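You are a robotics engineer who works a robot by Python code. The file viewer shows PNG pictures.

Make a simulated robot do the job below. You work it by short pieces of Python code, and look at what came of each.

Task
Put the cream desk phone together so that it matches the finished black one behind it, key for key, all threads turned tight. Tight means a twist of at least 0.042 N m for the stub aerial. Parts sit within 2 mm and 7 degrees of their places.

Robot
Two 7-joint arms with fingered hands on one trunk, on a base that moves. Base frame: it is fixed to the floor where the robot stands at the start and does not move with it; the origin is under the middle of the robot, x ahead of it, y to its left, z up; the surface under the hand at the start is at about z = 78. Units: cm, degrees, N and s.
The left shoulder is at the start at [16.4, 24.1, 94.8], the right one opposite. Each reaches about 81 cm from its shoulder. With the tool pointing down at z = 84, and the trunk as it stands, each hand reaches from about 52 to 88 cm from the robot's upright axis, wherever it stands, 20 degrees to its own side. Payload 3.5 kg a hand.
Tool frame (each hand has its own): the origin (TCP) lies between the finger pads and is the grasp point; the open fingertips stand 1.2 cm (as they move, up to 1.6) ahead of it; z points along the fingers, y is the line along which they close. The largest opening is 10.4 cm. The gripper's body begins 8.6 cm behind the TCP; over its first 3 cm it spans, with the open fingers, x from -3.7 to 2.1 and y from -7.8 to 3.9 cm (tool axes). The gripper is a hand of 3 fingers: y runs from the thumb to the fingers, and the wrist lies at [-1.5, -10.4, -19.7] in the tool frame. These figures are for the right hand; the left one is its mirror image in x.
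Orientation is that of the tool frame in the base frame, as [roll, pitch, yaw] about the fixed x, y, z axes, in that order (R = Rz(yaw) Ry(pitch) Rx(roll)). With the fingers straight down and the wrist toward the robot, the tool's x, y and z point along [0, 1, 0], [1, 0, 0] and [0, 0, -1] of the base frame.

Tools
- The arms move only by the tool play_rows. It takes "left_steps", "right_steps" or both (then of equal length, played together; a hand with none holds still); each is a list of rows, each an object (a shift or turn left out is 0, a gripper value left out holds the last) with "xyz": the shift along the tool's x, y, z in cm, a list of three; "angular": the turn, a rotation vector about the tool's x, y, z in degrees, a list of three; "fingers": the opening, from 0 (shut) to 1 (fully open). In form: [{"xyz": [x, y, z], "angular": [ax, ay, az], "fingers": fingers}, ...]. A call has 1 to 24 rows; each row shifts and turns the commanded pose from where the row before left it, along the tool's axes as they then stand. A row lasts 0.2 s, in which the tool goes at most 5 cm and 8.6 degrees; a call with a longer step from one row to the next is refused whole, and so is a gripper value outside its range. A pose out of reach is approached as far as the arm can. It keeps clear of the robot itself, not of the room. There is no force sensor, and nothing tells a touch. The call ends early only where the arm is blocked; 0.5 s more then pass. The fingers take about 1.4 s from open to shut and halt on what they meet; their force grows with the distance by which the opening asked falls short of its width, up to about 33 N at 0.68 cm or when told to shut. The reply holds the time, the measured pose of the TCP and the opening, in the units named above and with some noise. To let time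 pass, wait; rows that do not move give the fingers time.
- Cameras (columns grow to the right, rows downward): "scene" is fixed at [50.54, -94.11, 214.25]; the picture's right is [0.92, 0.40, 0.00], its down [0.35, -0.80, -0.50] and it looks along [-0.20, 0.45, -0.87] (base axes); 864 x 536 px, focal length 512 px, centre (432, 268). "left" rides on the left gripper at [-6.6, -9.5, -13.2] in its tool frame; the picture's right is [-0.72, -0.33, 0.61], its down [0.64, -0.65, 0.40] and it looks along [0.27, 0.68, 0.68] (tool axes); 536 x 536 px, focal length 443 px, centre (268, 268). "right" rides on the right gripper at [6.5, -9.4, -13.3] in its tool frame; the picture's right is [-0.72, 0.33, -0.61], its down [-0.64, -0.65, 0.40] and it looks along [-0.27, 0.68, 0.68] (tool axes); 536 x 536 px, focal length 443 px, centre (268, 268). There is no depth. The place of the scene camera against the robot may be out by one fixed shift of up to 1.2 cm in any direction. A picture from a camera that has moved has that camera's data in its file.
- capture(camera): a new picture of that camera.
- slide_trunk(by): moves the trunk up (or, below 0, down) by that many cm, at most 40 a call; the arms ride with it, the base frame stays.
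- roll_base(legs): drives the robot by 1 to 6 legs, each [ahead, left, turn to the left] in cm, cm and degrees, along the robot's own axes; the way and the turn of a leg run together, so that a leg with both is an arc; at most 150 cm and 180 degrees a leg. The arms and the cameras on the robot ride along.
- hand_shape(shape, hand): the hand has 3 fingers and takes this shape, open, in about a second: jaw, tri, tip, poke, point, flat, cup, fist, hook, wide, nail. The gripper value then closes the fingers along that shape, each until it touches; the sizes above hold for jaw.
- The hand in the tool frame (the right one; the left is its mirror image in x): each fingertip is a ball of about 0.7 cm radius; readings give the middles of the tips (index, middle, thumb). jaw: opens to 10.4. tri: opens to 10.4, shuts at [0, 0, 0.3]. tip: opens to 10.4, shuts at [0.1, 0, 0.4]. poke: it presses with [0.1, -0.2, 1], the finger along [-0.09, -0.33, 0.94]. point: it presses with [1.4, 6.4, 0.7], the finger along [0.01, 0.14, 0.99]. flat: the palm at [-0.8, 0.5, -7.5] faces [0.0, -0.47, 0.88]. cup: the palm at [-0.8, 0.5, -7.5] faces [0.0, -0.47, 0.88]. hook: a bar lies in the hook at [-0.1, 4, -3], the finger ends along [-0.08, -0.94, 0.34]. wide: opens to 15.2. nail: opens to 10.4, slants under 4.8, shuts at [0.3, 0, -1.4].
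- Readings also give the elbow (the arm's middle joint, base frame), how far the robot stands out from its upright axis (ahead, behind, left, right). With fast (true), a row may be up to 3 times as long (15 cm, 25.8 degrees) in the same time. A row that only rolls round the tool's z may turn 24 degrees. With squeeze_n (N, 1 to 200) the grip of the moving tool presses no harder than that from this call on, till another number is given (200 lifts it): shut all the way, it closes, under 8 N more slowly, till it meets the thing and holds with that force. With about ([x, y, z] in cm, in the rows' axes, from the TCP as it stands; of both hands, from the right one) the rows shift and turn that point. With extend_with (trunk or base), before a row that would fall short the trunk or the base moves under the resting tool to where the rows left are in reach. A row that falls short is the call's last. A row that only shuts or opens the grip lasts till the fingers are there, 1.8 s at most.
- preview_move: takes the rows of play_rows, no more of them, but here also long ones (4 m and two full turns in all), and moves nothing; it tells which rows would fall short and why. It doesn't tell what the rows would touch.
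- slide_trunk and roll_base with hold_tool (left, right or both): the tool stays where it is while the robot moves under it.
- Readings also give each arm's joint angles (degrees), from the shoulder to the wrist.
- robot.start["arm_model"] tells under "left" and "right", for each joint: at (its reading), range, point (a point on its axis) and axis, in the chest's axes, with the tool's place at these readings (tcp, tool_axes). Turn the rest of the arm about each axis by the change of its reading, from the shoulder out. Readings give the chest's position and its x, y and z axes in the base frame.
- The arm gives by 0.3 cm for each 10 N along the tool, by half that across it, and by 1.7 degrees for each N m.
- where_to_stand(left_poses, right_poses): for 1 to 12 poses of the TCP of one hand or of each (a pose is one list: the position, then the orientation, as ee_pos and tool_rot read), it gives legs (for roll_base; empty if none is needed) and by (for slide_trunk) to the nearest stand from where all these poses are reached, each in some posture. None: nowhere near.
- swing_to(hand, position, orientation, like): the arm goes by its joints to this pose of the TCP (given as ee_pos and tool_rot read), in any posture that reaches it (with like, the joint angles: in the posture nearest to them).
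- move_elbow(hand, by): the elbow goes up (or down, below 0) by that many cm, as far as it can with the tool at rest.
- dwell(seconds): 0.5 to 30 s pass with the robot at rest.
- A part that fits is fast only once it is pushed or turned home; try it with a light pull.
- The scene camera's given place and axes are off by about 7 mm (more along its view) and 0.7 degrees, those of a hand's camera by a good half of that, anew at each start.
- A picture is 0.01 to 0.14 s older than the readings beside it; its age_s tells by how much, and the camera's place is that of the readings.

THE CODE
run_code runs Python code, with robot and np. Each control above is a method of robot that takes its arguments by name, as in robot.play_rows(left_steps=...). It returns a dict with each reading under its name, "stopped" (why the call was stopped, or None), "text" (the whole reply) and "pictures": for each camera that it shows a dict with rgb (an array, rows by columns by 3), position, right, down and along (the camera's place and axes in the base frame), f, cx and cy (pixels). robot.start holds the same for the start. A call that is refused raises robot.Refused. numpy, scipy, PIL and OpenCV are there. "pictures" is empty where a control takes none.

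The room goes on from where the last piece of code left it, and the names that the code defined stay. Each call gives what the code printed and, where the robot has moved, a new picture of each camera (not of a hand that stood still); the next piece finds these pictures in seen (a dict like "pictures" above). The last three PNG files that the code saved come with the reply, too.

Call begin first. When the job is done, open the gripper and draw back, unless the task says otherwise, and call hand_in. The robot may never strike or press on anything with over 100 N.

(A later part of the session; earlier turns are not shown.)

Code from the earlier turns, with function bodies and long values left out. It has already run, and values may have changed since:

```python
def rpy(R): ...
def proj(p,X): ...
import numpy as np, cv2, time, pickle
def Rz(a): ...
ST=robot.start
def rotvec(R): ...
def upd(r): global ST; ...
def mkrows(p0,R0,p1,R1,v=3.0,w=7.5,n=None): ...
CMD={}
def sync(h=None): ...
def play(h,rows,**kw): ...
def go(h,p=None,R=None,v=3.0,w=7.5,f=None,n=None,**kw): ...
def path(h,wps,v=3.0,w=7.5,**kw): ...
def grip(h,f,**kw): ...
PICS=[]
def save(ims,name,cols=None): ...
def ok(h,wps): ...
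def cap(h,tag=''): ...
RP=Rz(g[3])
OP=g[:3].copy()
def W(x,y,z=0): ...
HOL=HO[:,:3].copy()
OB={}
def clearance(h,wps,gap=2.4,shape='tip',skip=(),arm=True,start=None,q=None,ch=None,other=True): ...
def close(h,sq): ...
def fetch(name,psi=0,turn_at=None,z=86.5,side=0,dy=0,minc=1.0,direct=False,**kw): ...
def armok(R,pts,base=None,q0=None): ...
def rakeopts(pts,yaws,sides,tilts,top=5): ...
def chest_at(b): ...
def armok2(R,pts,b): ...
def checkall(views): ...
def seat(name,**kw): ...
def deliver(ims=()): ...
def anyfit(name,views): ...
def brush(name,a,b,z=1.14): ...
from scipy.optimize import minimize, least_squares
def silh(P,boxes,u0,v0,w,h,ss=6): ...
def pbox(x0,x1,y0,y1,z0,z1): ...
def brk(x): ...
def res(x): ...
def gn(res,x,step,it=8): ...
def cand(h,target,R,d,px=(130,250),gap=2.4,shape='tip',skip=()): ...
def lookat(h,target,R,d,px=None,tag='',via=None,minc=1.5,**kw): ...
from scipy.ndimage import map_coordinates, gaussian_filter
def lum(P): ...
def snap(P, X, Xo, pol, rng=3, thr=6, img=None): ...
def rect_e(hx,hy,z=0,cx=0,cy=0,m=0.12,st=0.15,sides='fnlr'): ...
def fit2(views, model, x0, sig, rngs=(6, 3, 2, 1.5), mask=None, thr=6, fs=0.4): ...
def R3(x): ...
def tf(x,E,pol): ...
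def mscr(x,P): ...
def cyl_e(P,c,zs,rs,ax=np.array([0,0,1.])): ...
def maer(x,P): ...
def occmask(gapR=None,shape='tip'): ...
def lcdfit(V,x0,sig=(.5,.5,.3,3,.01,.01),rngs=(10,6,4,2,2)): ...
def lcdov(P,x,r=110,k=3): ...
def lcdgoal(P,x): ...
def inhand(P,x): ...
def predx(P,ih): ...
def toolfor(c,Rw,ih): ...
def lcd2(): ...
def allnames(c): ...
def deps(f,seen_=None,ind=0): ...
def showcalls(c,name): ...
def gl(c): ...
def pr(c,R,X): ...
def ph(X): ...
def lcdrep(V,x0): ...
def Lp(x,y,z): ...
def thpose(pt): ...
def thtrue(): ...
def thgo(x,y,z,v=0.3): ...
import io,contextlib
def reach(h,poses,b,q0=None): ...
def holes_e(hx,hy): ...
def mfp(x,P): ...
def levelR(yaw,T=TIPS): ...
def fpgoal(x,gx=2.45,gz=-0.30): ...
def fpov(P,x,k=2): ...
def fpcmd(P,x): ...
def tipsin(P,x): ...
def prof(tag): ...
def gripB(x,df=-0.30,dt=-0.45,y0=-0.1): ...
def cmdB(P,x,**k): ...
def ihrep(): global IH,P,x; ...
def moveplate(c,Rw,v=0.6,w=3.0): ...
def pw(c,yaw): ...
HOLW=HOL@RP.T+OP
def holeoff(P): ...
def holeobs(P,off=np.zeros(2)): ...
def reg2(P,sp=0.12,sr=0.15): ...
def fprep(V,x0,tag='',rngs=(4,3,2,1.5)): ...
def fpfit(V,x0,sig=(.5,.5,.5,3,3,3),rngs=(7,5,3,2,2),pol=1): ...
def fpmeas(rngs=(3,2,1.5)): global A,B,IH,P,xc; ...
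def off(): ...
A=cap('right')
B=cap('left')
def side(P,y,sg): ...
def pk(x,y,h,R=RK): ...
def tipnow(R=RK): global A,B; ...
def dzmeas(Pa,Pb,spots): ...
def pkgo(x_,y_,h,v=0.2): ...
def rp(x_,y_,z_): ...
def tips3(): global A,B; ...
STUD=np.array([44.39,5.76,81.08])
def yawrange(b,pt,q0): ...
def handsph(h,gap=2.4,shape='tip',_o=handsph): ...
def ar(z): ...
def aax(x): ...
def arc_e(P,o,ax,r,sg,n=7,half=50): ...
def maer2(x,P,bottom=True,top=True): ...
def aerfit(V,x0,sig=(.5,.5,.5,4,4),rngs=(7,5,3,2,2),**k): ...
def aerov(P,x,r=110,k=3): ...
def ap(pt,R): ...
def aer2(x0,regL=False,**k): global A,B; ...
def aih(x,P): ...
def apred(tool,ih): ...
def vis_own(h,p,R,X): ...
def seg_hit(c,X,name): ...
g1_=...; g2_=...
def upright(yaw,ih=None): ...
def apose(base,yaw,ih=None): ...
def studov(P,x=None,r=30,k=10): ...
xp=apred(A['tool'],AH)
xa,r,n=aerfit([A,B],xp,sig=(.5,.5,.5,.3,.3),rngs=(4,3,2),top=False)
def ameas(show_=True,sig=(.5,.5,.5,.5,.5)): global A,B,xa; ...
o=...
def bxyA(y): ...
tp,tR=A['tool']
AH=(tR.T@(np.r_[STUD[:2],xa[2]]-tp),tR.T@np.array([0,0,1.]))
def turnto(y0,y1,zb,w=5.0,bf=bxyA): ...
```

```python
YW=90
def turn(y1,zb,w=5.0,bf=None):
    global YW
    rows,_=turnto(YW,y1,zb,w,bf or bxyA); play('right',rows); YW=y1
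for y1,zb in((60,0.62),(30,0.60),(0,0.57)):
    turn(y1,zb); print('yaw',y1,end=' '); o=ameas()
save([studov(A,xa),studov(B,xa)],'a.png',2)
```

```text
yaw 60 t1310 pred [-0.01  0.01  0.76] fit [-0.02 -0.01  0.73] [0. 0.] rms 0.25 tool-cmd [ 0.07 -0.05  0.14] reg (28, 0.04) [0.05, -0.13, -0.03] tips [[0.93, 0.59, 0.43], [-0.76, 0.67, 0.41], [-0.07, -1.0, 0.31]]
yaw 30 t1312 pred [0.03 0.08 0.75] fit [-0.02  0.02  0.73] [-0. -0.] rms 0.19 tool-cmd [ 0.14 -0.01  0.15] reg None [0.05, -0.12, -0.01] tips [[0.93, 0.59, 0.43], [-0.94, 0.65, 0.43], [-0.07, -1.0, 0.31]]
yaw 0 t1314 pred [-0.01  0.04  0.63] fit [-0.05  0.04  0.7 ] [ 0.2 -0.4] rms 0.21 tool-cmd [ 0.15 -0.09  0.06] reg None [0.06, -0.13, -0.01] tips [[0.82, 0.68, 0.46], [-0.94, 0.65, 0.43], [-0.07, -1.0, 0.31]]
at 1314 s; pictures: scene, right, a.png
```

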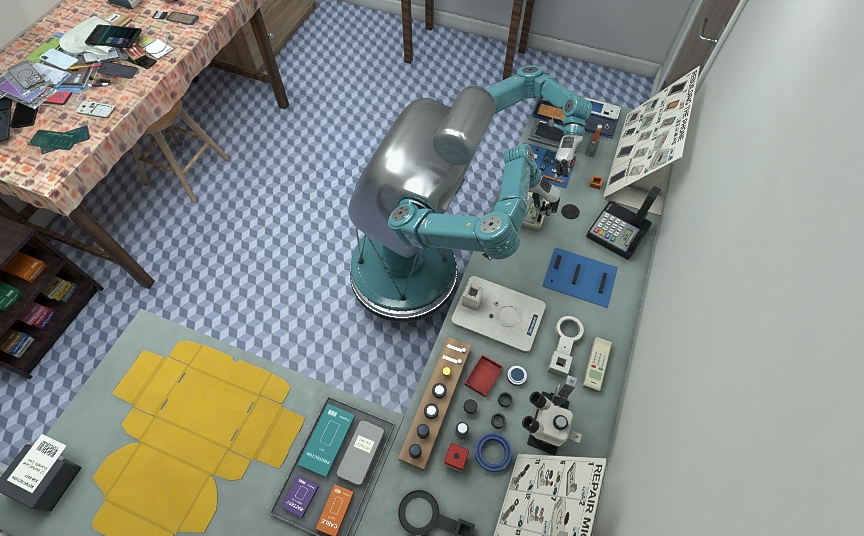

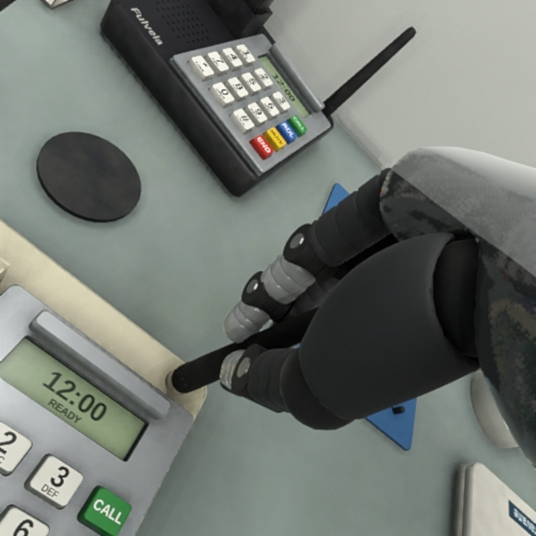

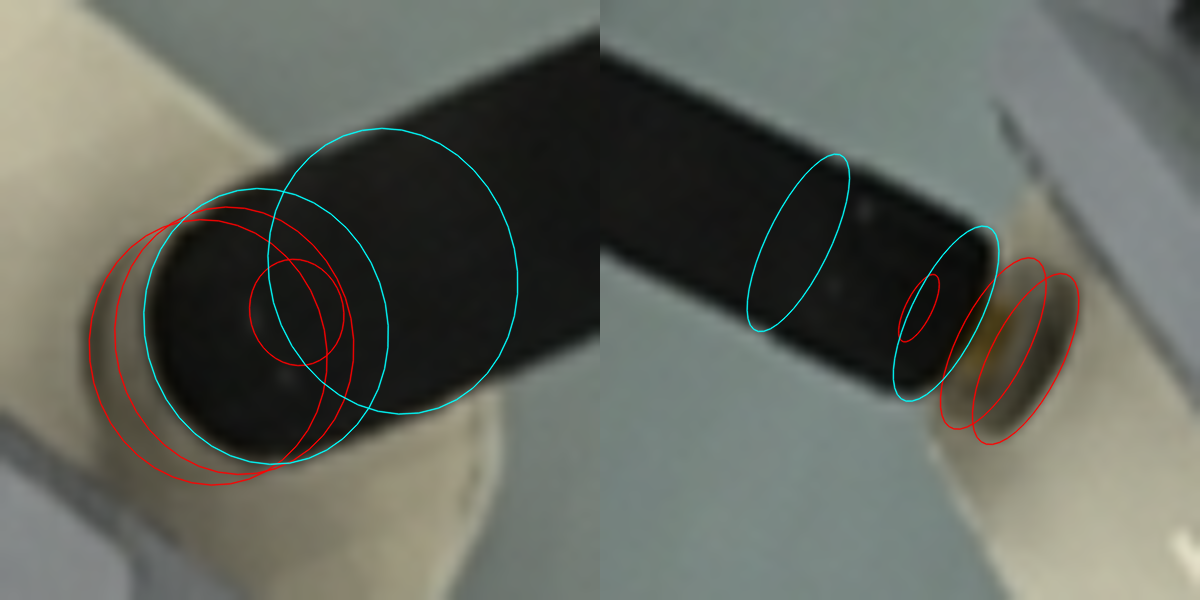

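```python
def zmeas(P,z0=0.7):
    def md(x,P): 
        return [arc_e(P,STUD+[x[1],x[2],x[0]],np.array([0,0,1.]),0.63,1,15,55)+(1,),cyl_e(P,STUD+[x[1],x[2],x[0]],np.linspace(0.25,1.0,6),[0.65]*6)+(1,)]
    v=STUD-np.array(P['position']); e=np.cross(v,[0,0,1.]); e/=np.linalg.norm(e)
    x,r,n=fit2([P],lambda y,P:md(np.r_[y[0],y[1]*e[:2]],P),[z0,0],[.3,.2],rngs=(3,2,1.5),thr=6); return round(float(x[0]),3),round(float(x[1]),3),n
print([zmeas(P) for P in PICS[-10:] if P['cam']=='left'])
for y1,zb in((-25,0.57),(-50,0.55)):
    turn(y1,zb); print('yaw',y1,end=' '); o=ameas(); print(zmeas(B))
save([studov(A,xa),studov(B,xa)],'a.png',2)
```

```text
[(0.729, 0.017, 27), (0.738, 0.001, 27), (0.72, 0.025, 27), (0.712, 0.018, 27), (0.699, 0.031, 27)]
yaw -25 t1315 pred [-0.01 -0.02  0.68] fit [-0.03 -0.01  0.68] [ 0.2 -0.5] rms 0.23 tool-cmd [ 0.13 -0.14  0.11] reg None [0.05, -0.1, -0.07] tips [[0.82, 0.68, 0.46], [-0.94, 0.65, 0.43], [-0.07, -1.0, 0.31]]
(0.698, 0.02, 27)
yaw -50 t1317 pred [-0.02 -0.    0.69] fit [-0.05  0.08  0.75] [-0.3  1.3] rms 0.20 tool-cmd [ 0.12 -0.12  0.14] reg None [-0.02, -0.1, -0.06] tips [[0.82, 0.68, 0.46], [-0.94, 0.65, 0.43], [0.06, -1.13, 0.3]]
(0.695, 0.008, 27)
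at 1317 s; pictures: scene, right, a.png
```

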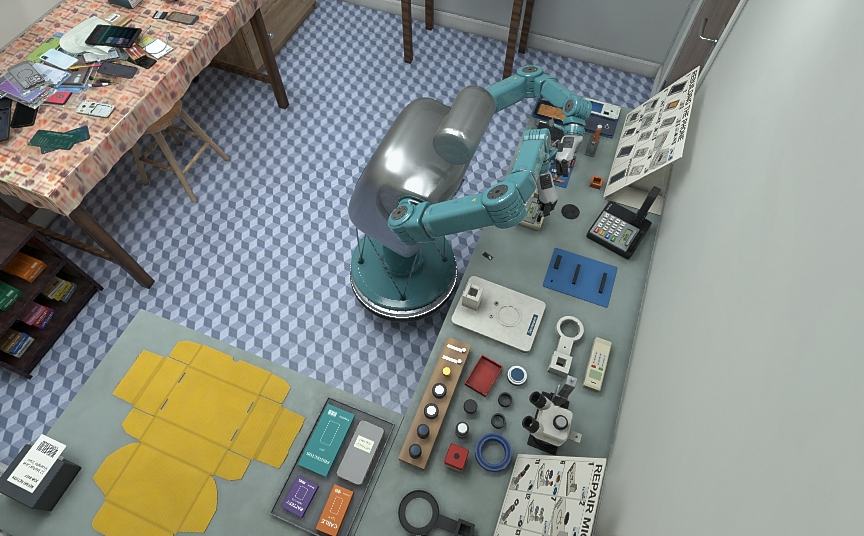

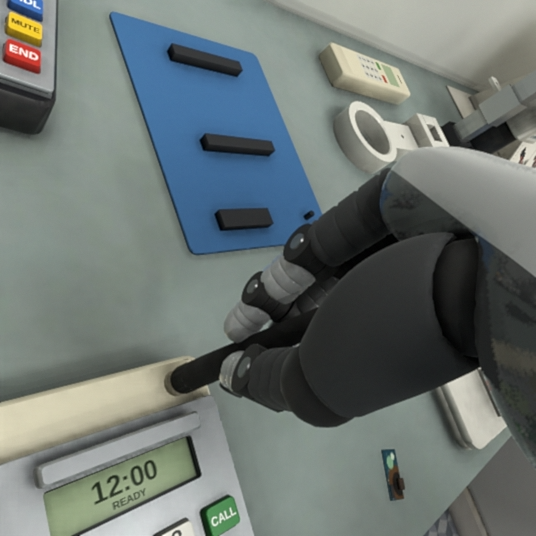

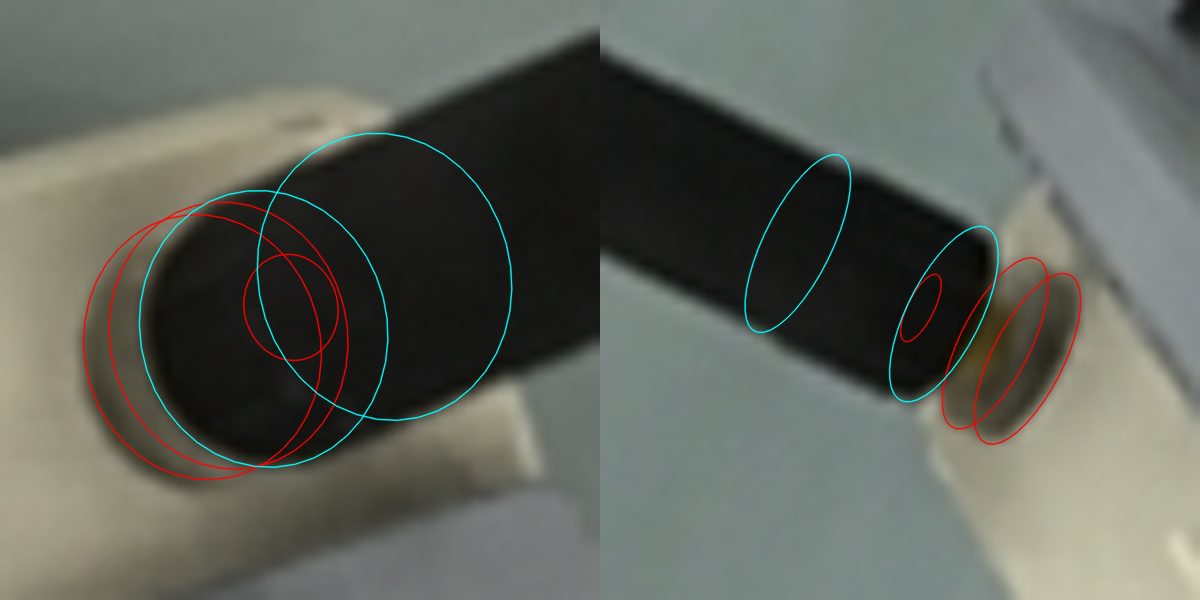

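```python
turn(-50,0.68); grip('right',0.14); o=ameas(sig=(.5,.5,.5,3,3)); print(zmeas(B))
grip('right',0.26); o=ameas(sig=(.5,.5,.5,3,3)); print(zmeas(B))
save([aerov(A,xa),aerov(B,xa)],'a.png',2)
print(ok('right',turnto(-50,130,0.68,w=20)[1])[0],clearance('right',turnto(-50,150,0.68,w=20)[1],gap=2.6,shape='tri'))
```

```text
t1319 pred [-0.01 -0.    0.74] fit [-0.04  0.06  0.71] [-0.1  0.1] rms 0.13 tool-cmd [ 0.13 -0.12  0.06] reg None [0.01, -0.12, -0.07] tips [[0.88, 1.37, 0.44], [-0.86, 1.5, 0.37], [0.02, -1.64, 0.24]]
(0.686, 0.026, 27)
t1321 pred [-0.02  0.01  0.74] fit [-0.05  0.08  0.73] [-0.1  0.7] rms 0.12 tool-cmd [ 0.12 -0.11  0.06] reg None [-0.0, -0.12, -0.07] tips [[0.93, 2.17, 0.38], [-0.87, 2.08, 0.41], [-0.04, -2.07, 0.27]]
(0.687, 0.022, 27)
True [(4.04, 'ridge', 17), (4.39, 'mblock', 61), (4.55, 'otherarm', 55), (4.84, 'fplate', 17)]
at 1321 s; pictures: scene, right, a.png
```

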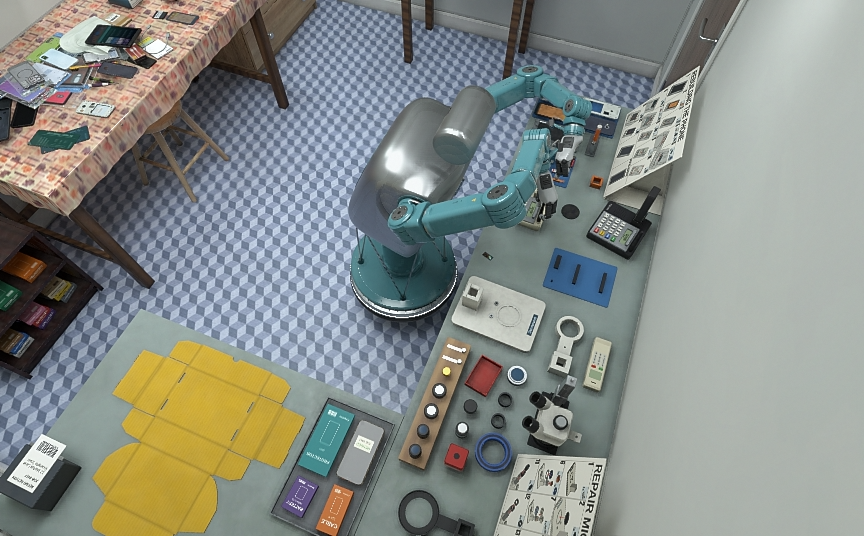

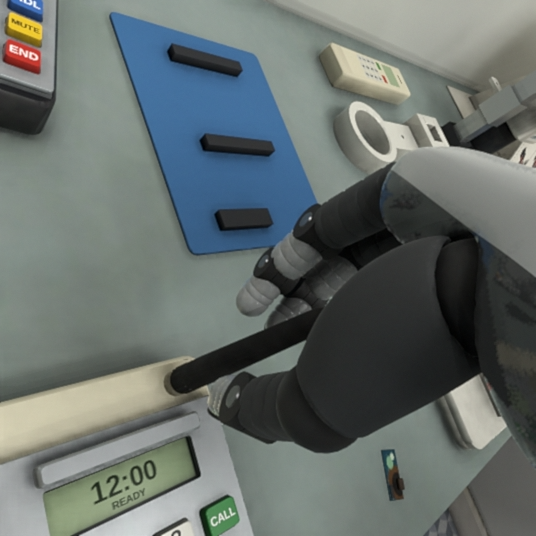

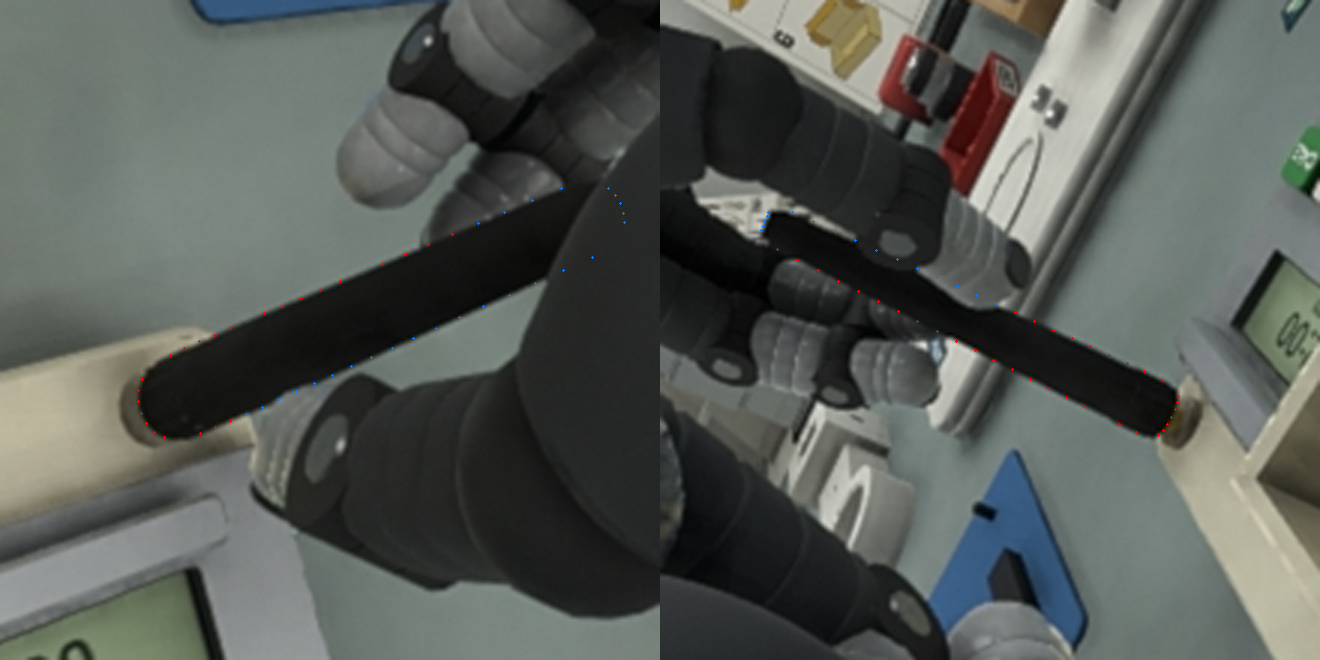

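```python
AH=(np.array([-0.02,0.04,5.85]),np.array([0,0,-1.]))
BF={}
def rec(y,key):
    upd(robot.dwell(seconds=0.5)); P=cap('right'); src='f'
    uv=proj(P,HOLW)
    if ((uv.min(1)>12)&(uv.max(1)<524)).sum()>15:
        try:
            ra=reg2(P); src='r' if ra[2]<0.2 else 'bad'
        except Exception: pass
    tp,tR=P['tool']; g_=np.array([-0.02,0.04,0.35]); b=(tp+tR@g_)-(CMD['right'][0]+CMD['right'][1]@g_)
    BF.setdefault(key,{})[y]=b; print(key,y,src,b.round(2),np.round(ST['right_joint angles']).astype(int).tolist())
for y in(-20,40,100,130): turn(y,0.68,w=8); rec(y,'back')
for y in(100,70,40,10,-20,-50): turn(y,0.68,w=8); rec(y,'fwd')
for y in(130,): turn(y,0.68,w=8); rec(y,'back2')
B=cap('left'); print(reg2(B),zmeas(B))
```

```text
back -20 f [-0.01 -0.14  0.07] [146, 5, -93, 110, 90, -99, 121]
back 40 f [ 0.16 -0.14  0.01] [136, 25, -87, 120, 82, -70, 62]
back 100 r [-0.05 -0.12  0.11] [121, 25, -75, 100, 113, -72, -22]
back 130 r [-0.05 -0.01  0.01] [118, 16, -71, 85, 124, -89, -54]
fwd 100 r [-0.03 -0.1   0.1 ] [122, 25, -75, 100, 114, -72, -22]
fwd 70 r [ 0.09 -0.03  0.09] [129, 29, -82, 113, 97, -62, 19]
fwd 40 f [-0.04 -0.13  0.06] [138, 26, -88, 120, 83, -69, 62]
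fwd 10 f [ 0.04 -0.26  0.16] [144, 16, -93, 119, 82, -83, 95]
fwd -20 f [ 0.07 -0.2   0.13] [148, 5, -95, 110, 90, -97, 121]
fwd -50 f [ 0.01 -0.11  0.1 ] [150, -4, -98, 96, 103, -107, 143]
back2 130 r [ 0.   -0.   -0.03] [119, 16, -73, 84, 125, -88, -55]
(20, [0.02, -0.07, -0.04, -0.05, 0.03, 0.17], 0.07) (0.696, 0.025, 27)
at 1345 s; pictures: scene, right
```

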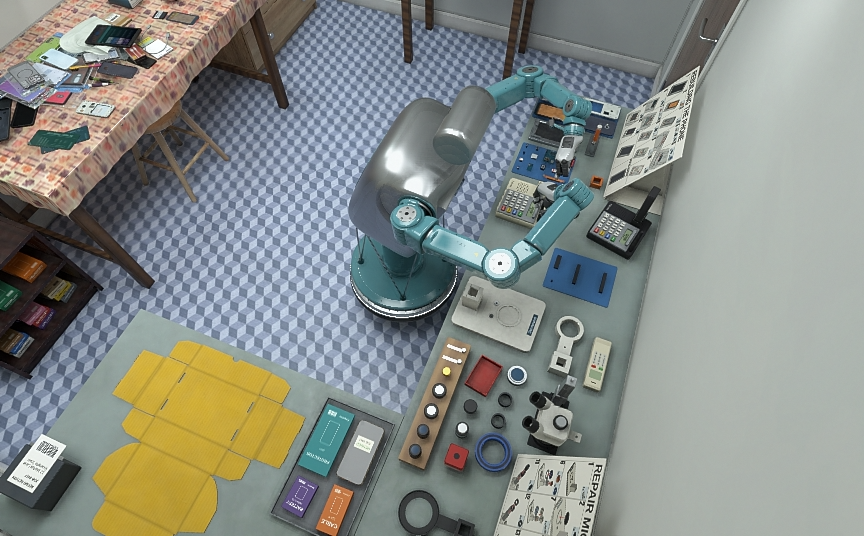

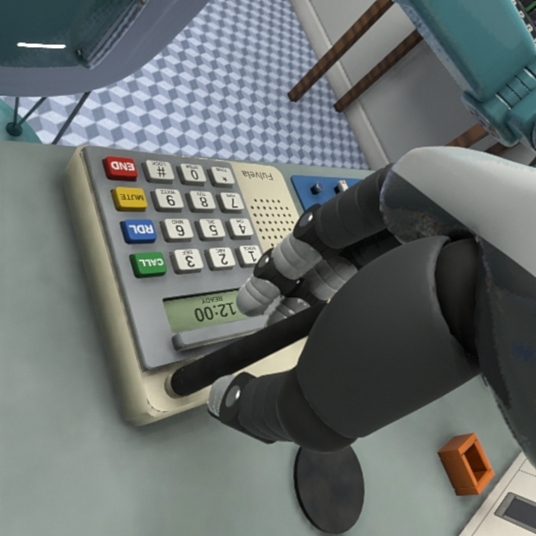

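```python
YS=[-50,-20,10,40,70,100,130]; BS=np.array([[.07,-.11,.08],[.07,-.15,.09],[.09,-.16,.09],[.08,-.11,.06],[.06,-.06,.08],[-.02,-.09,.08],[-.02,0,.02]])
def bxyA(y): return np.array([np.interp(y,YS,BS[:,i]) for i in range(3)])
ZH=0.69; TOT=140
def stroke(sq=5,y1=-50,back=True,pitch=0.1):
    global ZH,TOT,B
    turn(130,ZH,w=8); 
    with contextlib.redirect_stdout(io.StringIO()): close('right',sq)
    t0=ST['right_fingertips']; turn(y1,ZH-pitch*(130-y1)/360,w=6); TOT+=130-y1
    upd(robot.dwell(seconds=0.5)); t1=ST['right_fingertips']; A=cap('right'); B=cap('left'); rb=reg2(B); z=zmeas(B,ZH-0.04)
    tp,tR=A['tool']; print('tot',TOT,'z',z,'regL',rb[1],'dev',(tp-CMD['right'][0]-bxyA(y1)).round(2),'tips',t1)
    ZH=z[0]
    if back: grip('right',0.22)
for k in range(3): stroke()
save([studov(PICS[-2]),studov(B)],'a.png',2)
```

```text
tot 320 z (0.64, 0.018, 27) regL [0.04, -0.06, -0.01, -0.06, 0.0, -0.05] dev [-0.03  0.03 -0.07] tips [[0.88, 0.48, 0.29], [-0.93, 0.74, 0.43], [0.0, -0.9, 0.37]]
tot 500 z (0.593, 0.004, 27) regL [0.13, -0.05, -0.0, -0.04, -0.05, -0.37] dev [ 0.06  0.07 -0.03] tips [[0.91, 0.55, 0.41], [-0.92, 0.82, 0.34], [-0.04, -0.92, 0.25]]
tot 680 z (0.55, -0.006, 27) regL [0.15, -0.05, 0.01, -0.03, -0.04, -0.33] dev [0.1  0.07 0.08] tips [[0.92, 0.56, 0.42], [-0.91, 0.73, 0.44], [-0.05, -1.18, 0.15]]
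at 1389 s; pictures: scene, right, a.png
```

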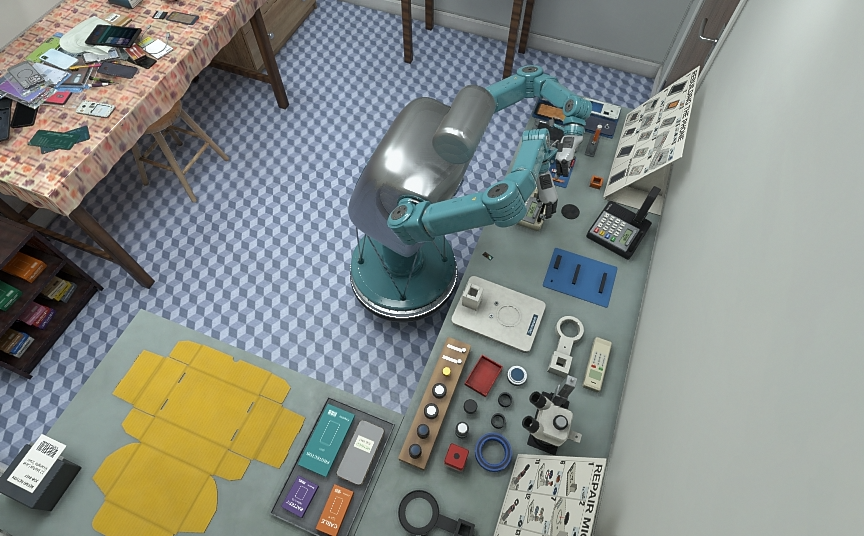

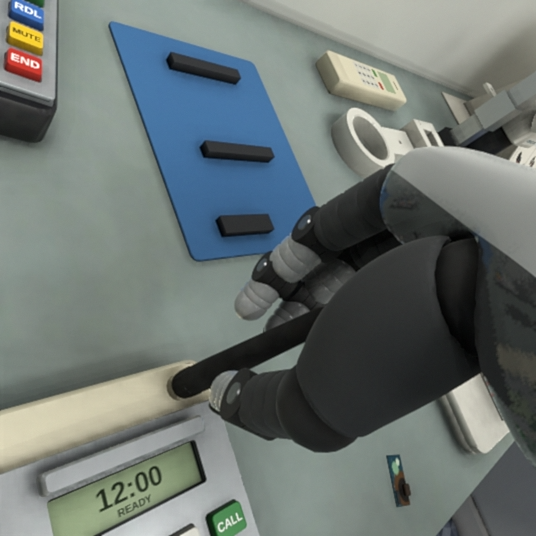

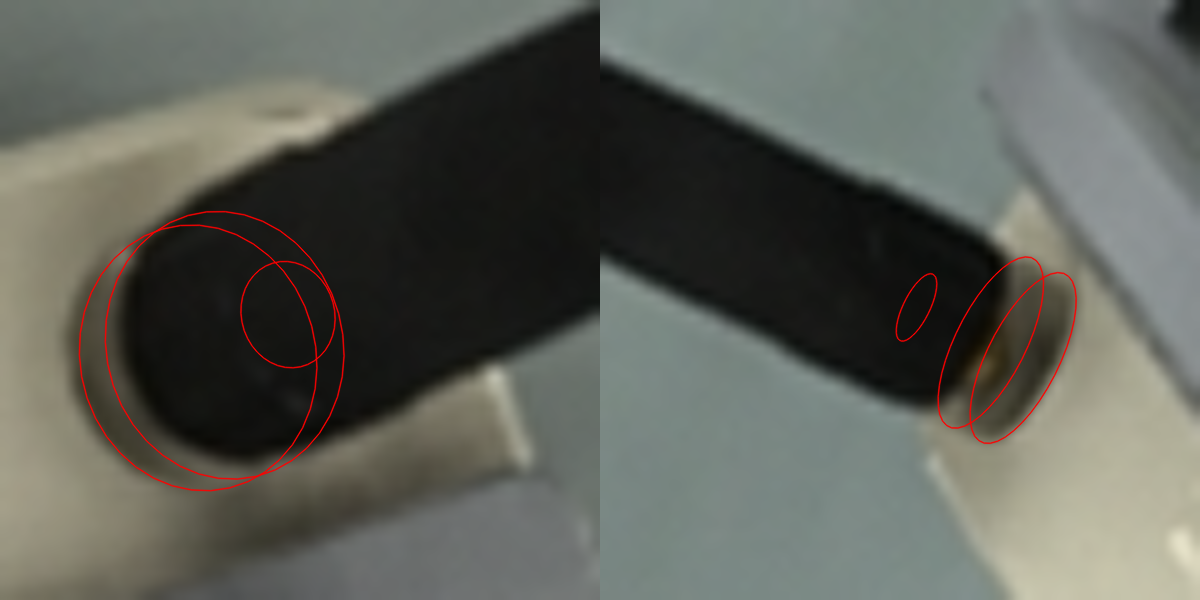

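```python
def studR():
    upd(robot.dwell(seconds=0.5)); P=cap('right')
    x,r,n=aerfit([P],np.r_[STUD[:2],STUD[2]+ZH,0,0],sig=(.5,.5,.003,.003,.003),rngs=(6,4,3,2),top=False); return x[:2],P
E=[]
for y in(-50,10,70,130):
    turn(y,ZH,w=8); s,P=studR(); E.append(s); print(y,(s-STUD[:2]).round(3),(P['tool'][0]-CMD['right'][0]-bxyA(y)).round(2))
print(np.mean(E,0)-STUD[:2])
xl=lcdrep([P],np.r_[W(5.586,-0.04,0.24),-0.363,0,0])
```

```text
-50 [0.039 0.106] [ 0.18  0.05 -0.07]
10 [0.016 0.021] [ 0.07  0.02 -0.01]
70 [0.12  0.058] [ 0.18 -0.05  0.04]
130 [ 0.182 -0.222] [ 0.21 -0.08  0.05]
[ 0.089 -0.009]
LCD off [-0.132  0.093  0.142] yaw -0.36 pitch -31.28 roll 0.78 rms 0.13 n 37
    {'fl': [0.86, 3.54, 0.78], 'nl': [-1.13, 3.55, -0.42], 'fr': [0.86, -3.36, 0.7], 'nr': [-1.12, -3.35, -0.5]}
at 1397 s; pictures: scene, right
```

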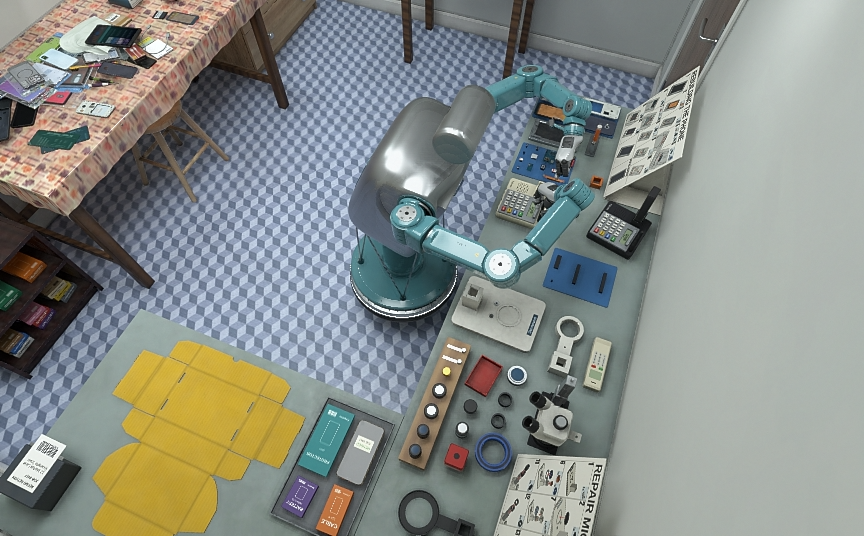

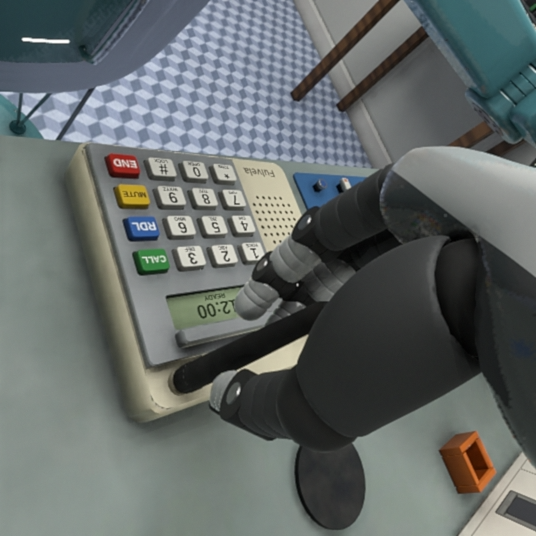

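```python
CO=np.array([-0.07,0.0,0.0]); BS0=BS.copy()
BS[0,:2]-=0.6*np.array([-0.07,0.06]); BS[-1,:2]-=0.6*np.array([0.04,-0.14]); BS[4,:2]-=0.5*np.array([0.01,0.11])
def bxyA(y): return np.array([np.interp(y,YS,BS[:,i]) for i in range(3)])-CO
def centre_err():
    s,P=studR(); tp,tR=P['tool']; g_=tp+tR@np.array([-0.02,0.04,0.35]); return s-g_[:2]
def stroke(sq=5,y1=-50,back=True,pitch=0.1):
    global ZH,TOT,B,CO,A
    turn(130,ZH,w=8); e0=centre_err()
    with contextlib.redirect_stdout(io.StringIO()): close('right',sq)
    turn(y1,ZH-pitch*(130-y1)/360,w=6); TOT+=130-y1
    upd(robot.dwell(seconds=0.5)); t1=ST['right_fingertips']; A=cap('right'); B=cap('left'); rb=reg2(B); z=zmeas(B,ZH-0.04); ZH=z[0]
    e1=e0
    if back: grip('right',0.22); e1=centre_err(); CO[:2]+=0.4*(e0+e1)
    print('tot',TOT,'z',z,'regL',rb[1],'e',e0.round(2),e1.round(2),'CO',CO.round(2),'tips',t1)
for k in range(4): stroke()
save([studov(A),studov(B)],'a.png',2)
```

```text
tot 860 z (0.554, 0.101, 11) regL [0.03, 0.15, -0.03, -0.04, -0.02, 0.56] e [-0.02  0.28] [0.1  0.04] CO [-0.04  0.13  0.  ] tips [[0.86, -0.19, 0.29], [-0.95, 0.97, 0.43], [-0.04, -0.69, 0.32]]
tot 1040 z (0.414, 0.039, 27) regL [-0.29, -0.07, -0.03, -0.05, 0.09, 0.37] e [ 0.15 -0.24] [0.03 0.05] CO [0.03 0.05 0.  ] tips [[0.96, 0.43, 0.4], [-0.89, 0.78, 0.37], [0.14, -0.9, 0.28]]
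tot 1220 z (0.367, -0.001, 27) regL [-0.16, -0.03, -0.04, -0.02, -0.01, -0.18] e [-0.07  0.06] [0.1  0.21] CO [0.05 0.15 0.  ] tips [[0.93, 0.8, 0.47], [-0.86, 0.89, 0.41], [0.04, -0.93, 0.32]]
tot 1400 z (0.387, 0.016, 13) regL [0.32, -0.07, 0.03, -0.03, -0.04, -0.12] e [-0.1  -0.07] [0.02 0.24] CO [0.01 0.22 0.  ] tips [[0.84, 0.72, 0.37], [-0.76, 0.77, 0.34], [0.01, -0.91, 0.34]]
at 1462 s; pictures: scene, right, a.png
```

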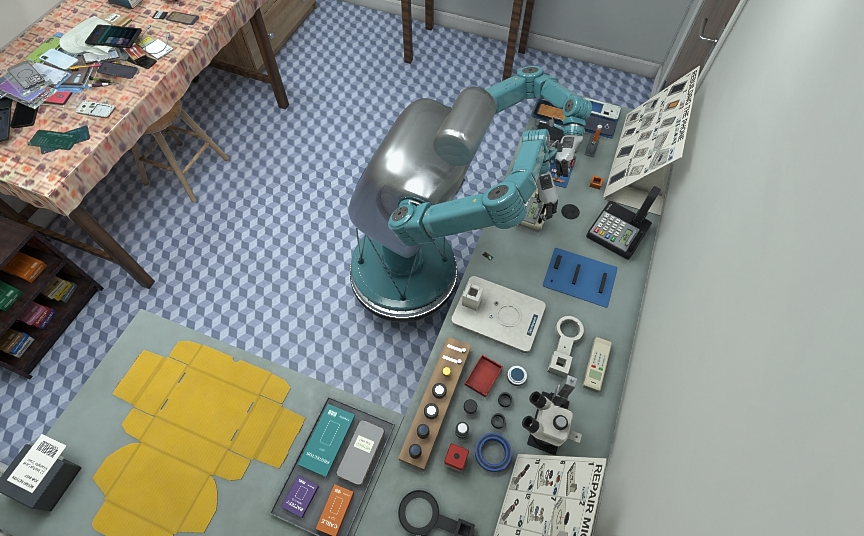

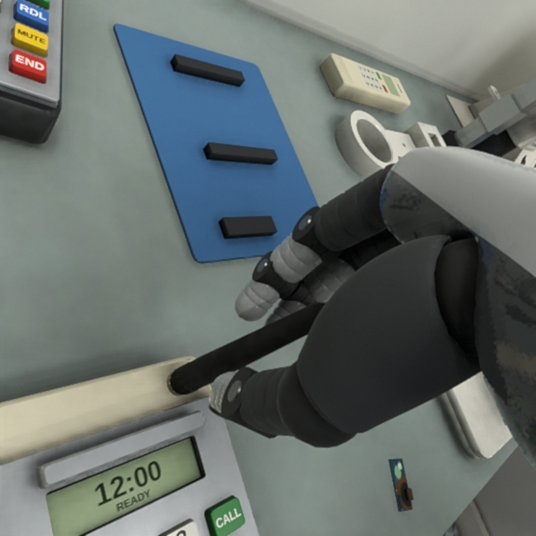

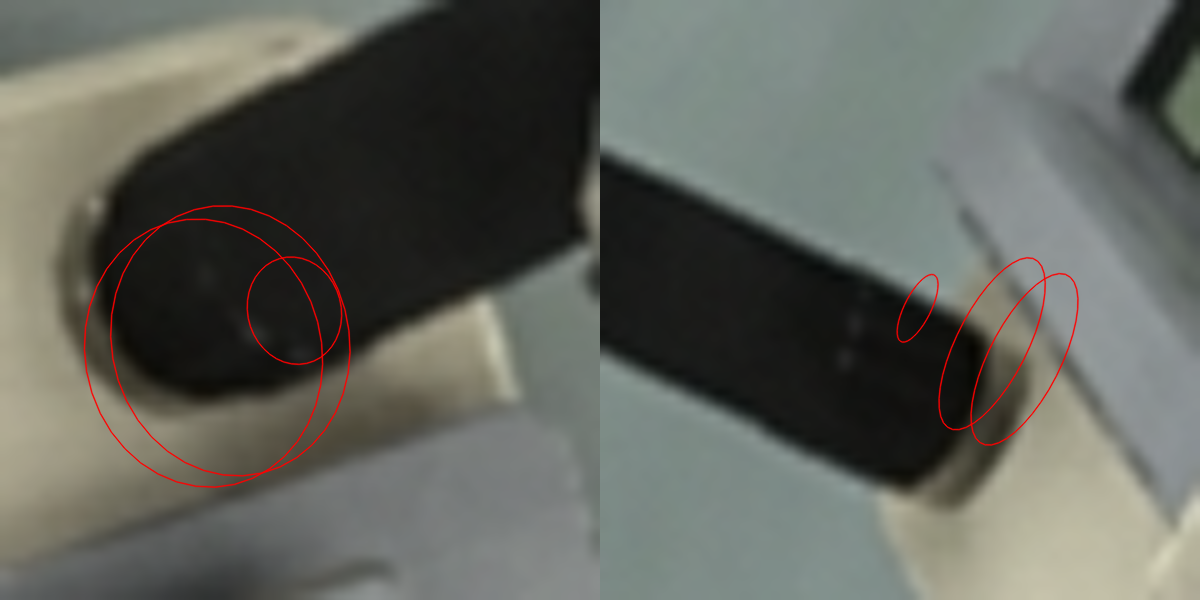

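```python
LREF=[P for P in PICS if P['cam']=='left' and 1301<P['st']['t']<1303][0]; print(LREF['id'],LREF['st']['t'])
OP0,RP0,STUD0=OP.copy(),RP.copy(),STUD.copy(); STUDL=(STUD0-OP0)@RP0
def grid(x0,x1,y0,y1,z,st=0.06):
    a,b=np.meshgrid(np.arange(x0,x1,st),np.arange(y0,y1,st)); return np.c_[a.ravel(),b.ravel(),np.full(a.size,z)]
QL=np.vstack([grid(-1.5,2.2,5.5,9.3,0)]+[grid((1.5-r_)*1.9-0.55,(1.5-r_)*1.9+0.45,(1.5-c_)*2.3-0.75,(1.5-c_)*2.3+0.6,1.0) for r_ in range(3) for c_ in range(4)]+[grid(4.8,6.4,-3.3,0.5,0.3),grid(4.3,7.7,5.0,5.7,2.45),grid(4.3,7.7,10,10.7,2.45)])
def samp(P,X,s=0):
    uv=proj(P,X); im=lum(P) if s==0 else gaussian_filter(lum(P),s); return map_coordinates(im,[uv[:,1]-.5,uv[:,0]-.5],order=1,mode='nearest'),(uv.min(1)>3)&(uv.max(1)<533)
def ptrack(P,d0=(0,0,0),coarse_=True):
    Q=dict(P); Q['lum']=lum(P); 
    for k in('position','right','down','along'): Q[k]=LREF[k]
    def X(d): return (QL-[4,2,0])@(Rz(d[2])@RP0).T+OP0+RP0@[4,2,0]+[d[0],d[1],0]
    best=np.array(d0,float)
    for s in((3,1.5,0) if coarse_ else (1,0)):
        I0,g0=samp(LREF,X((0,0,0)),s); im=lum(P) if s==0 else gaussian_filter(lum(P),s)
        def cost(d):
            uv=proj(Q,X(d)); g_=g0&(uv.min(1)>3)&(uv.max(1)<533); I=map_coordinates(im,[uv[g_,1]-.5,uv[g_,0]-.5],order=1); return 1-np.corrcoef(I,I0[g_])[0,1]
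        if s==3: best=min([best+[a,b,c] for a in np.arange(-.6,.61,.2) for b in np.arange(-.6,.61,.2) for c in(-2,0,2)],key=cost)
        r=minimize(cost,best,method='Nelder-Mead',options=dict(xatol=2e-3,fatol=1e-6,initial_simplex=best+np.vstack([np.zeros(3),np.diag([.08,.08,.4])]))); best=r.x
    return best,1-r.fun,Q
def setphone(d):
    global OP,RP,HOLW,STUD,PD
    PD=np.array(d); Rn=Rz(d[2])@RP0; On=OP0+RP0@[4,2,0]+[d[0],d[1],0]-Rn@[4,2,0]
    OP[:]=On; RP[:]=Rn; HOLW=HOL@RP.T+OP
    for nm,c,h in(('phone',[2.6,2.72,-1.54],[7.6,8.1,1.54]),('cradle',[6.05,7.85,0.6],[1.55,2.65,2.0]),('fplate',[1.79,-0.06,0.26],[6.18,5,0.26]),('ridge',[7.19,-0.06,0.9],[0.4,3.45,0.42]),('keys',[-0.06,-0.06,0.5],[3.5,4.3,0.5])): OB[nm]=(W(*c),np.array(h),RP.copy())
    return W(*STUDL)
d=np.zeros(3)
for P in [P for P in PICS if P['cam']=='left' and P['st']['t']>1340]:
    d,cc_,Q=ptrack(P,d); print(round(P['st']['t']),d.round(2),round(cc_,3))
B=cap('left'); d,cc_,Q=ptrack(B,d); Sn=setphone(d); print(d.round(3),cc_,Sn-STUD0,W(0,0,0)-OP0)
Sold=STUD.copy(); STUD[:]=Sn; CO[:2]-=(Sn-Sold)[:2]; print(CO,zmeas(Q,0.33))
save([studov(Q)],'a.png')
```

```text
515 1301.9
1345 [-0.03  0.   -0.15] 0.992
1355 [ 0.02 -0.05  0.05] 0.988
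1371 [ 0.05 -0.    0.35] 0.988
1388 [0.06 0.03 0.36] 0.988
1408 [ 0.32 -0.23 -0.75] 0.986
1426 [ 0.2  -0.07 -0.36] 0.98
1443 [0.3  0.01 0.32] 0.982
1460 [ 0.37 -0.01  0.28] 0.983
[0.365 0.008 0.286] 0.9805389737233324 [0.393 0.033 0.   ] [ 0.375 -0.012  0.   ]
[-0.382  0.188  0.   ] (0.349, 0.04, 27)
at 1462 s; pictures: a.png
```

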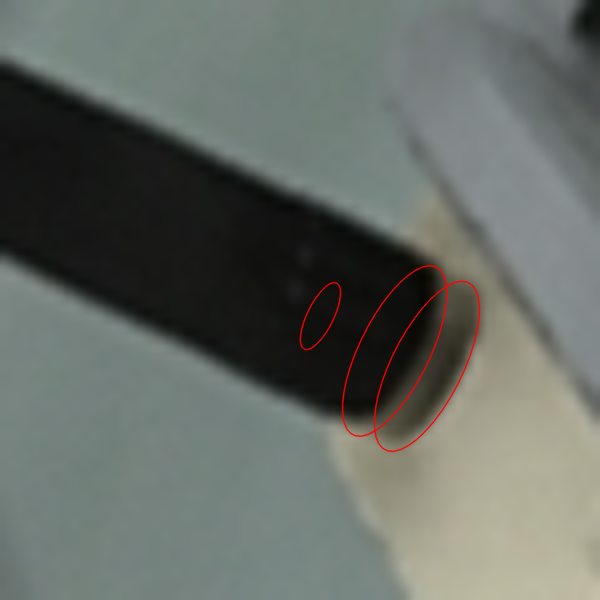

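```python
ZH=0.35
def lefttrack():
    global B
    B=cap('left'); d,cc_,Q=ptrack(B,PD,coarse_=False); return d,cc_,Q
def adopt(d):
    Sn=setphone(d); CO[:2]-=(Sn-STUD)[:2]; STUD[:]=Sn
def regrip(sq,y0=130):
    turn(y0,ZH,w=8); e0=centre_err()
    if np.abs(e0).max()>0.08:
        CO[:2]+=0.8*e0; turn(y0,ZH); e1=centre_err(); print('centre',e0.round(2),e1.round(2))
    with contextlib.redirect_stdout(io.StringIO()): close('right',sq)
    print('closed',ST['right_fingertips'])
def fine(y1,st=10,lim=1.3,pitch=0.1,every=3):
    global ZH,TOT
    d0=lefttrack()[0]; k=0; z_=ZH
    while YW>y1:
        z_-=pitch*st/360; turn(YW-st,z_,w=5); TOT+=st; d,cc_,Q=lefttrack(); adopt(d); k+=1
        if k%every==0 or abs(d[2]-d0[2])>lim or YW<=y1:
            print('yaw',YW,'tot',TOT,'phone',d.round(2),'z',zmeas(Q,z_),'tips',ST['right_fingertips'])
        if abs(d[2]-d0[2])>lim: print('PHONE TURNS'); return False
    ZH=zmeas(Q,z_)[0]; return True
regrip(5); okk=fine(-50)
if okk: grip('right',0.22); e=centre_err(); print(e); CO[:2]+=0.5*e
d,cc_,Q=lefttrack(); adopt(d); print(d,zmeas(Q,0.3)); save([studov(Q)],'a.png')
```

```text
centre [ 0.12 -0.16] [ 0.05 -0.03]
closed [[0.87, 0.73, 0.44], [-0.93, 0.96, 0.41], [-0.1, -0.92, 0.35]]
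yaw 100 tot 1430 phone [0.42 0.09 0.55] z (0.348, 0.048, 27) tips [[0.93, 0.59, 0.38], [-0.88, 0.76, 0.38], [-0.01, -0.86, 0.38]]
yaw 70 tot 1460 phone [0.44 0.09 0.64] z (0.327, 0.045, 27) tips [[0.93, 0.59, 0.38], [-0.85, 0.97, 0.33], [-0.13, -0.95, 0.36]]
yaw 40 tot 1490 phone [0.41 0.04 0.63] z (0.328, 0.031, 27) tips [[0.93, 0.59, 0.38], [-0.85, 0.97, 0.33], [-0.09, -0.84, 0.33]]
yaw 10 tot 1520 phone [ 0.4  -0.    0.35] z (0.331, 0.042, 27) tips [[0.81, 0.56, 0.27], [-0.9, 1.05, 0.37], [-0.24, -0.81, 0.3]]
yaw -20 tot 1550 phone [0.39 0.   0.36] z (0.329, 0.041, 27) tips [[0.81, 0.56, 0.27], [-0.87, 1.03, 0.52], [-0.16, -0.81, 0.36]]
yaw -50 tot 1580 phone [ 0.46 -0.07 -0.3 ] z (0.319, 0.038, 27) tips [[0.78, 0.48, 0.33], [-0.89, 1.02, 0.43], [-0.21, -0.85, 0.22]]
[ 0.073 -0.022]
[ 0.443 -0.083 -0.317] (0.332, 0.028, 27)
at 1487 s; pictures: scene, a.png
```

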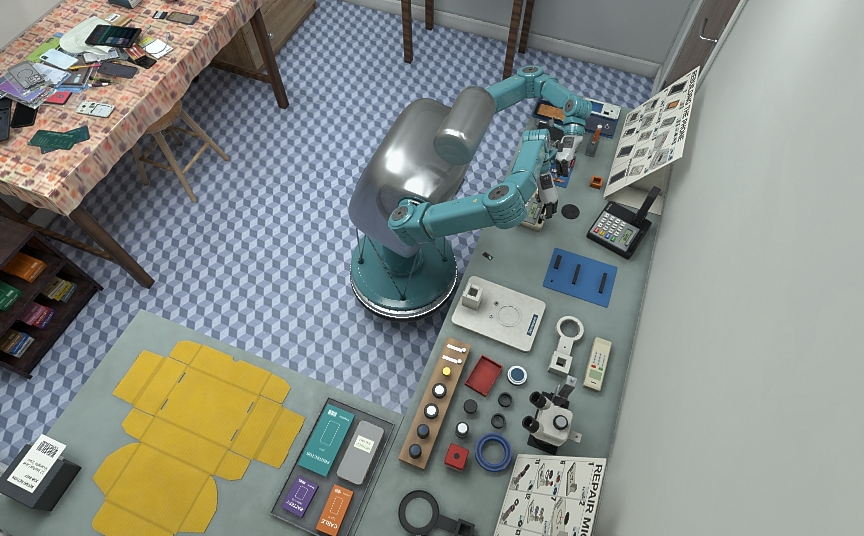

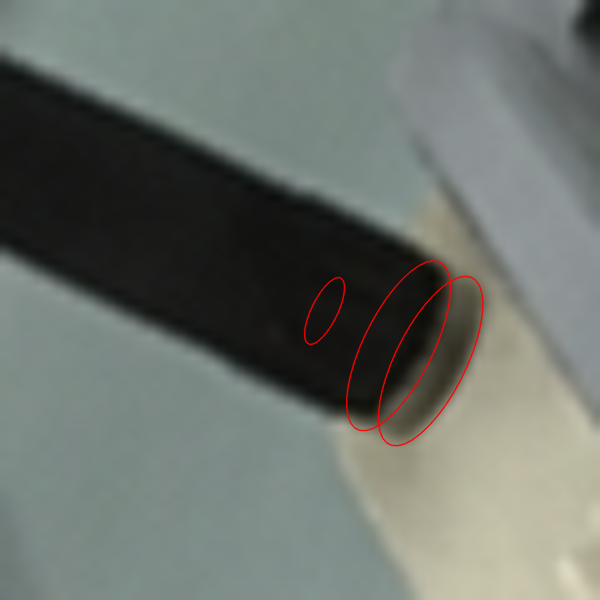

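```python
ZH=0.33
regrip(9,y0=100)
def give():
    upd(robot.dwell(seconds=0.5)); P=cap('right')
    try: reg2(P)
    except Exception: pass
    return P['tool'][0]-CMD['right'][0],P
g0,P=give(); c0=CMD['right'][0].copy(); z00=P['tool'][0][2]
for dz in(0.25,0.5,0.75,1.0,1.25):
    go('right',c0-[0,0,dz],v=0.15); g1_,P=give(); d,cc_,Q=lefttrack()
    print(dz,'give',(g1_-g0).round(2),'tool dz %.2f'%(P['tool'][0][2]-z00),'phone',d.round(2),round(cc_,3),ST['right_fingertips'])
    if (g1_-g0)[2]>0.85: break
go('right',CMD['right'][0]+[0,0,(g1_-g0)[2]],v=0.2); g2_,P=give(); print((g2_-g0).round(2))
```

```text
centre [-0.03 -0.19] [ 0.01 -0.09]
closed [[0.83, 0.49, 0.43], [-0.8, 0.69, 0.47], [-0.02, -1.09, 0.24]]
0.25 give [ 0.01 -0.01  0.15] tool dz -0.10 phone [ 0.46 -0.07 -0.32] 0.987 [[0.83, 0.49, 0.43], [-0.93, 0.66, 0.34], [0.07, -0.98, 0.29]]
0.5 give [ 0.02 -0.04  0.42] tool dz -0.08 phone [ 0.47 -0.05 -0.3 ] 0.986 [[0.87, 0.44, 0.39], [-0.93, 0.66, 0.34], [0.07, -0.98, 0.29]]
0.75 give [ 0.02 -0.01  0.62] tool dz -0.13 phone [ 0.48 -0.05 -0.3 ] 0.986 [[0.87, 0.44, 0.39], [-0.82, 0.37, 0.29], [0.07, -0.98, 0.29]]
1.0 give [0.02 0.04 0.76] tool dz -0.24 phone [ 0.5  -0.03 -0.31] 0.986 [[0.87, 0.44, 0.39], [-0.82, 0.37, 0.29], [0.07, -0.98, 0.29]]
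OFF right [ 0.351 -0.165  1.1  ] [ 0.528 -0.108  0.501]
t: 1500.3
left_ee_pos: [47.45, 21.37, 86.15]
left_tool_rot: [160.9, -19.1, 1.2]
left_finger_gap: 0.01
left_shape: fist
left_fingertips: [[-0.57, -0.61, -5.71], [1.0, -0.7, -5.69], [-1.87, 1.86, -1.93]]
left_joint angles: [92.1, 67.0, -50.7, 118.7, 119.1, -58.8, -53.2]
left_elbow: [24.4, 55.2, 91.28]
right_ee_pos: [44.87, 5.57, 87.03]
right_tool_rot: [179.5, 0.2, -169.5]
right_finger_gap: 0.12
right_shape: tri
right_fingertips: [[0.87, 0.44, 0.39], [-0.82, 0.37, 0.29], [0.07, -0.98, 0.29]]
right_joint angles: [122.1, 25.1, -77.3, 99.7, 114.9, -70.0, -24.1]
right_elbow: [39.76, -29.84, 99.12]
ri
Traceback (most recent call last):
  File "code196", line 10, in <module>
    go('right',c0-[0,0,dz],v=0.15); g1_,P=give(); d,cc_,Q=lefttrack()
    ~~^^^^^^^^^^^^^^^^^^^^^^^^^^^^
RuntimeError: move fell short
at 1500 s; pictures: scene, right
```

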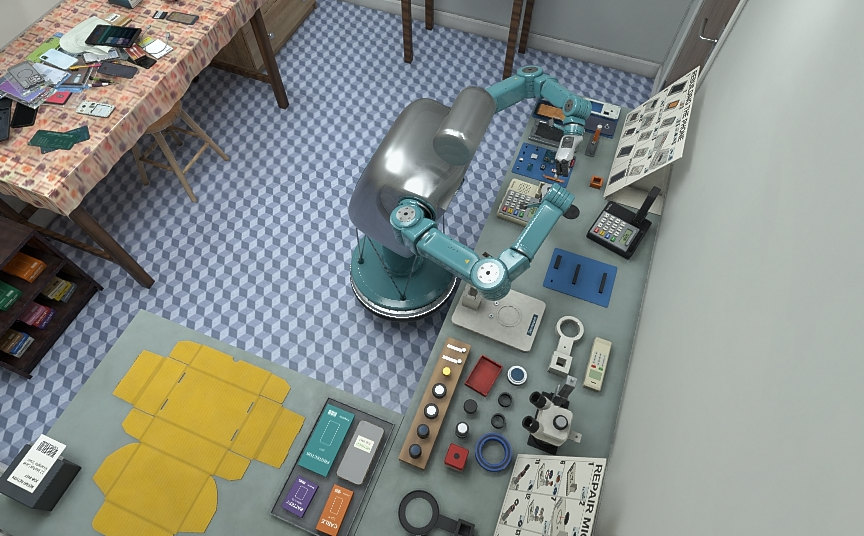

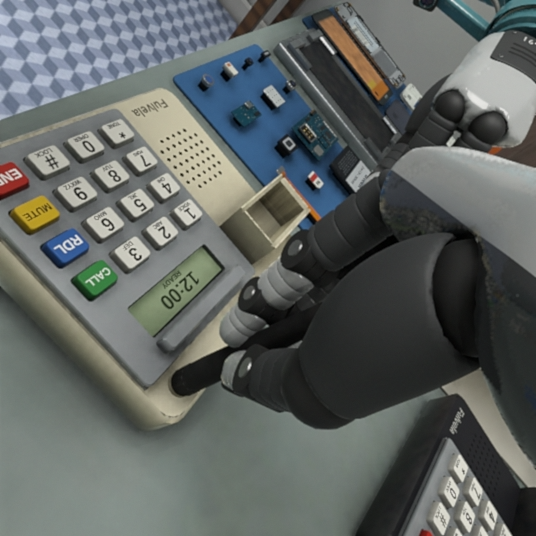

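```python
print(CMD['right'][0],ST['right_ee_pos'],ST['stopped'])
upd(robot.play_rows(right_steps=[dict(xyz=[0,0,-0.25])]*4)); upd(robot.dwell(seconds=0.5)); print(ST['right_ee_pos'],ST['right_fingertips'])
grip('right',0.22); upd(robot.dwell(seconds=0.5)); print(ST['right_ee_pos'],ST['right_tool_rot'])
sync(); print(CMD['right'][0], rpy(CMD['right'][1]))
d,cc_,Q=lefttrack(); adopt(d); print(d,cc_,zmeas(Q,0.33))
```

```text
[44.87  5.57 87.03] [44.87, 5.57, 87.03] None
[44.89, 5.49, 87.25] [[0.84, 0.57, 0.41], [-0.9, 0.66, 0.44], [0.07, -0.98, 0.29]]
[44.89, 5.49, 87.23] [180.0, 0.0, -169.4]
[44.89  5.49 87.23] [-180.     0.  -169.4]
[ 0.443 -0.066 -0.321] 0.9856026383351437 (0.315, 0.029, 27)
at 1504 s; pictures: scene, right
```

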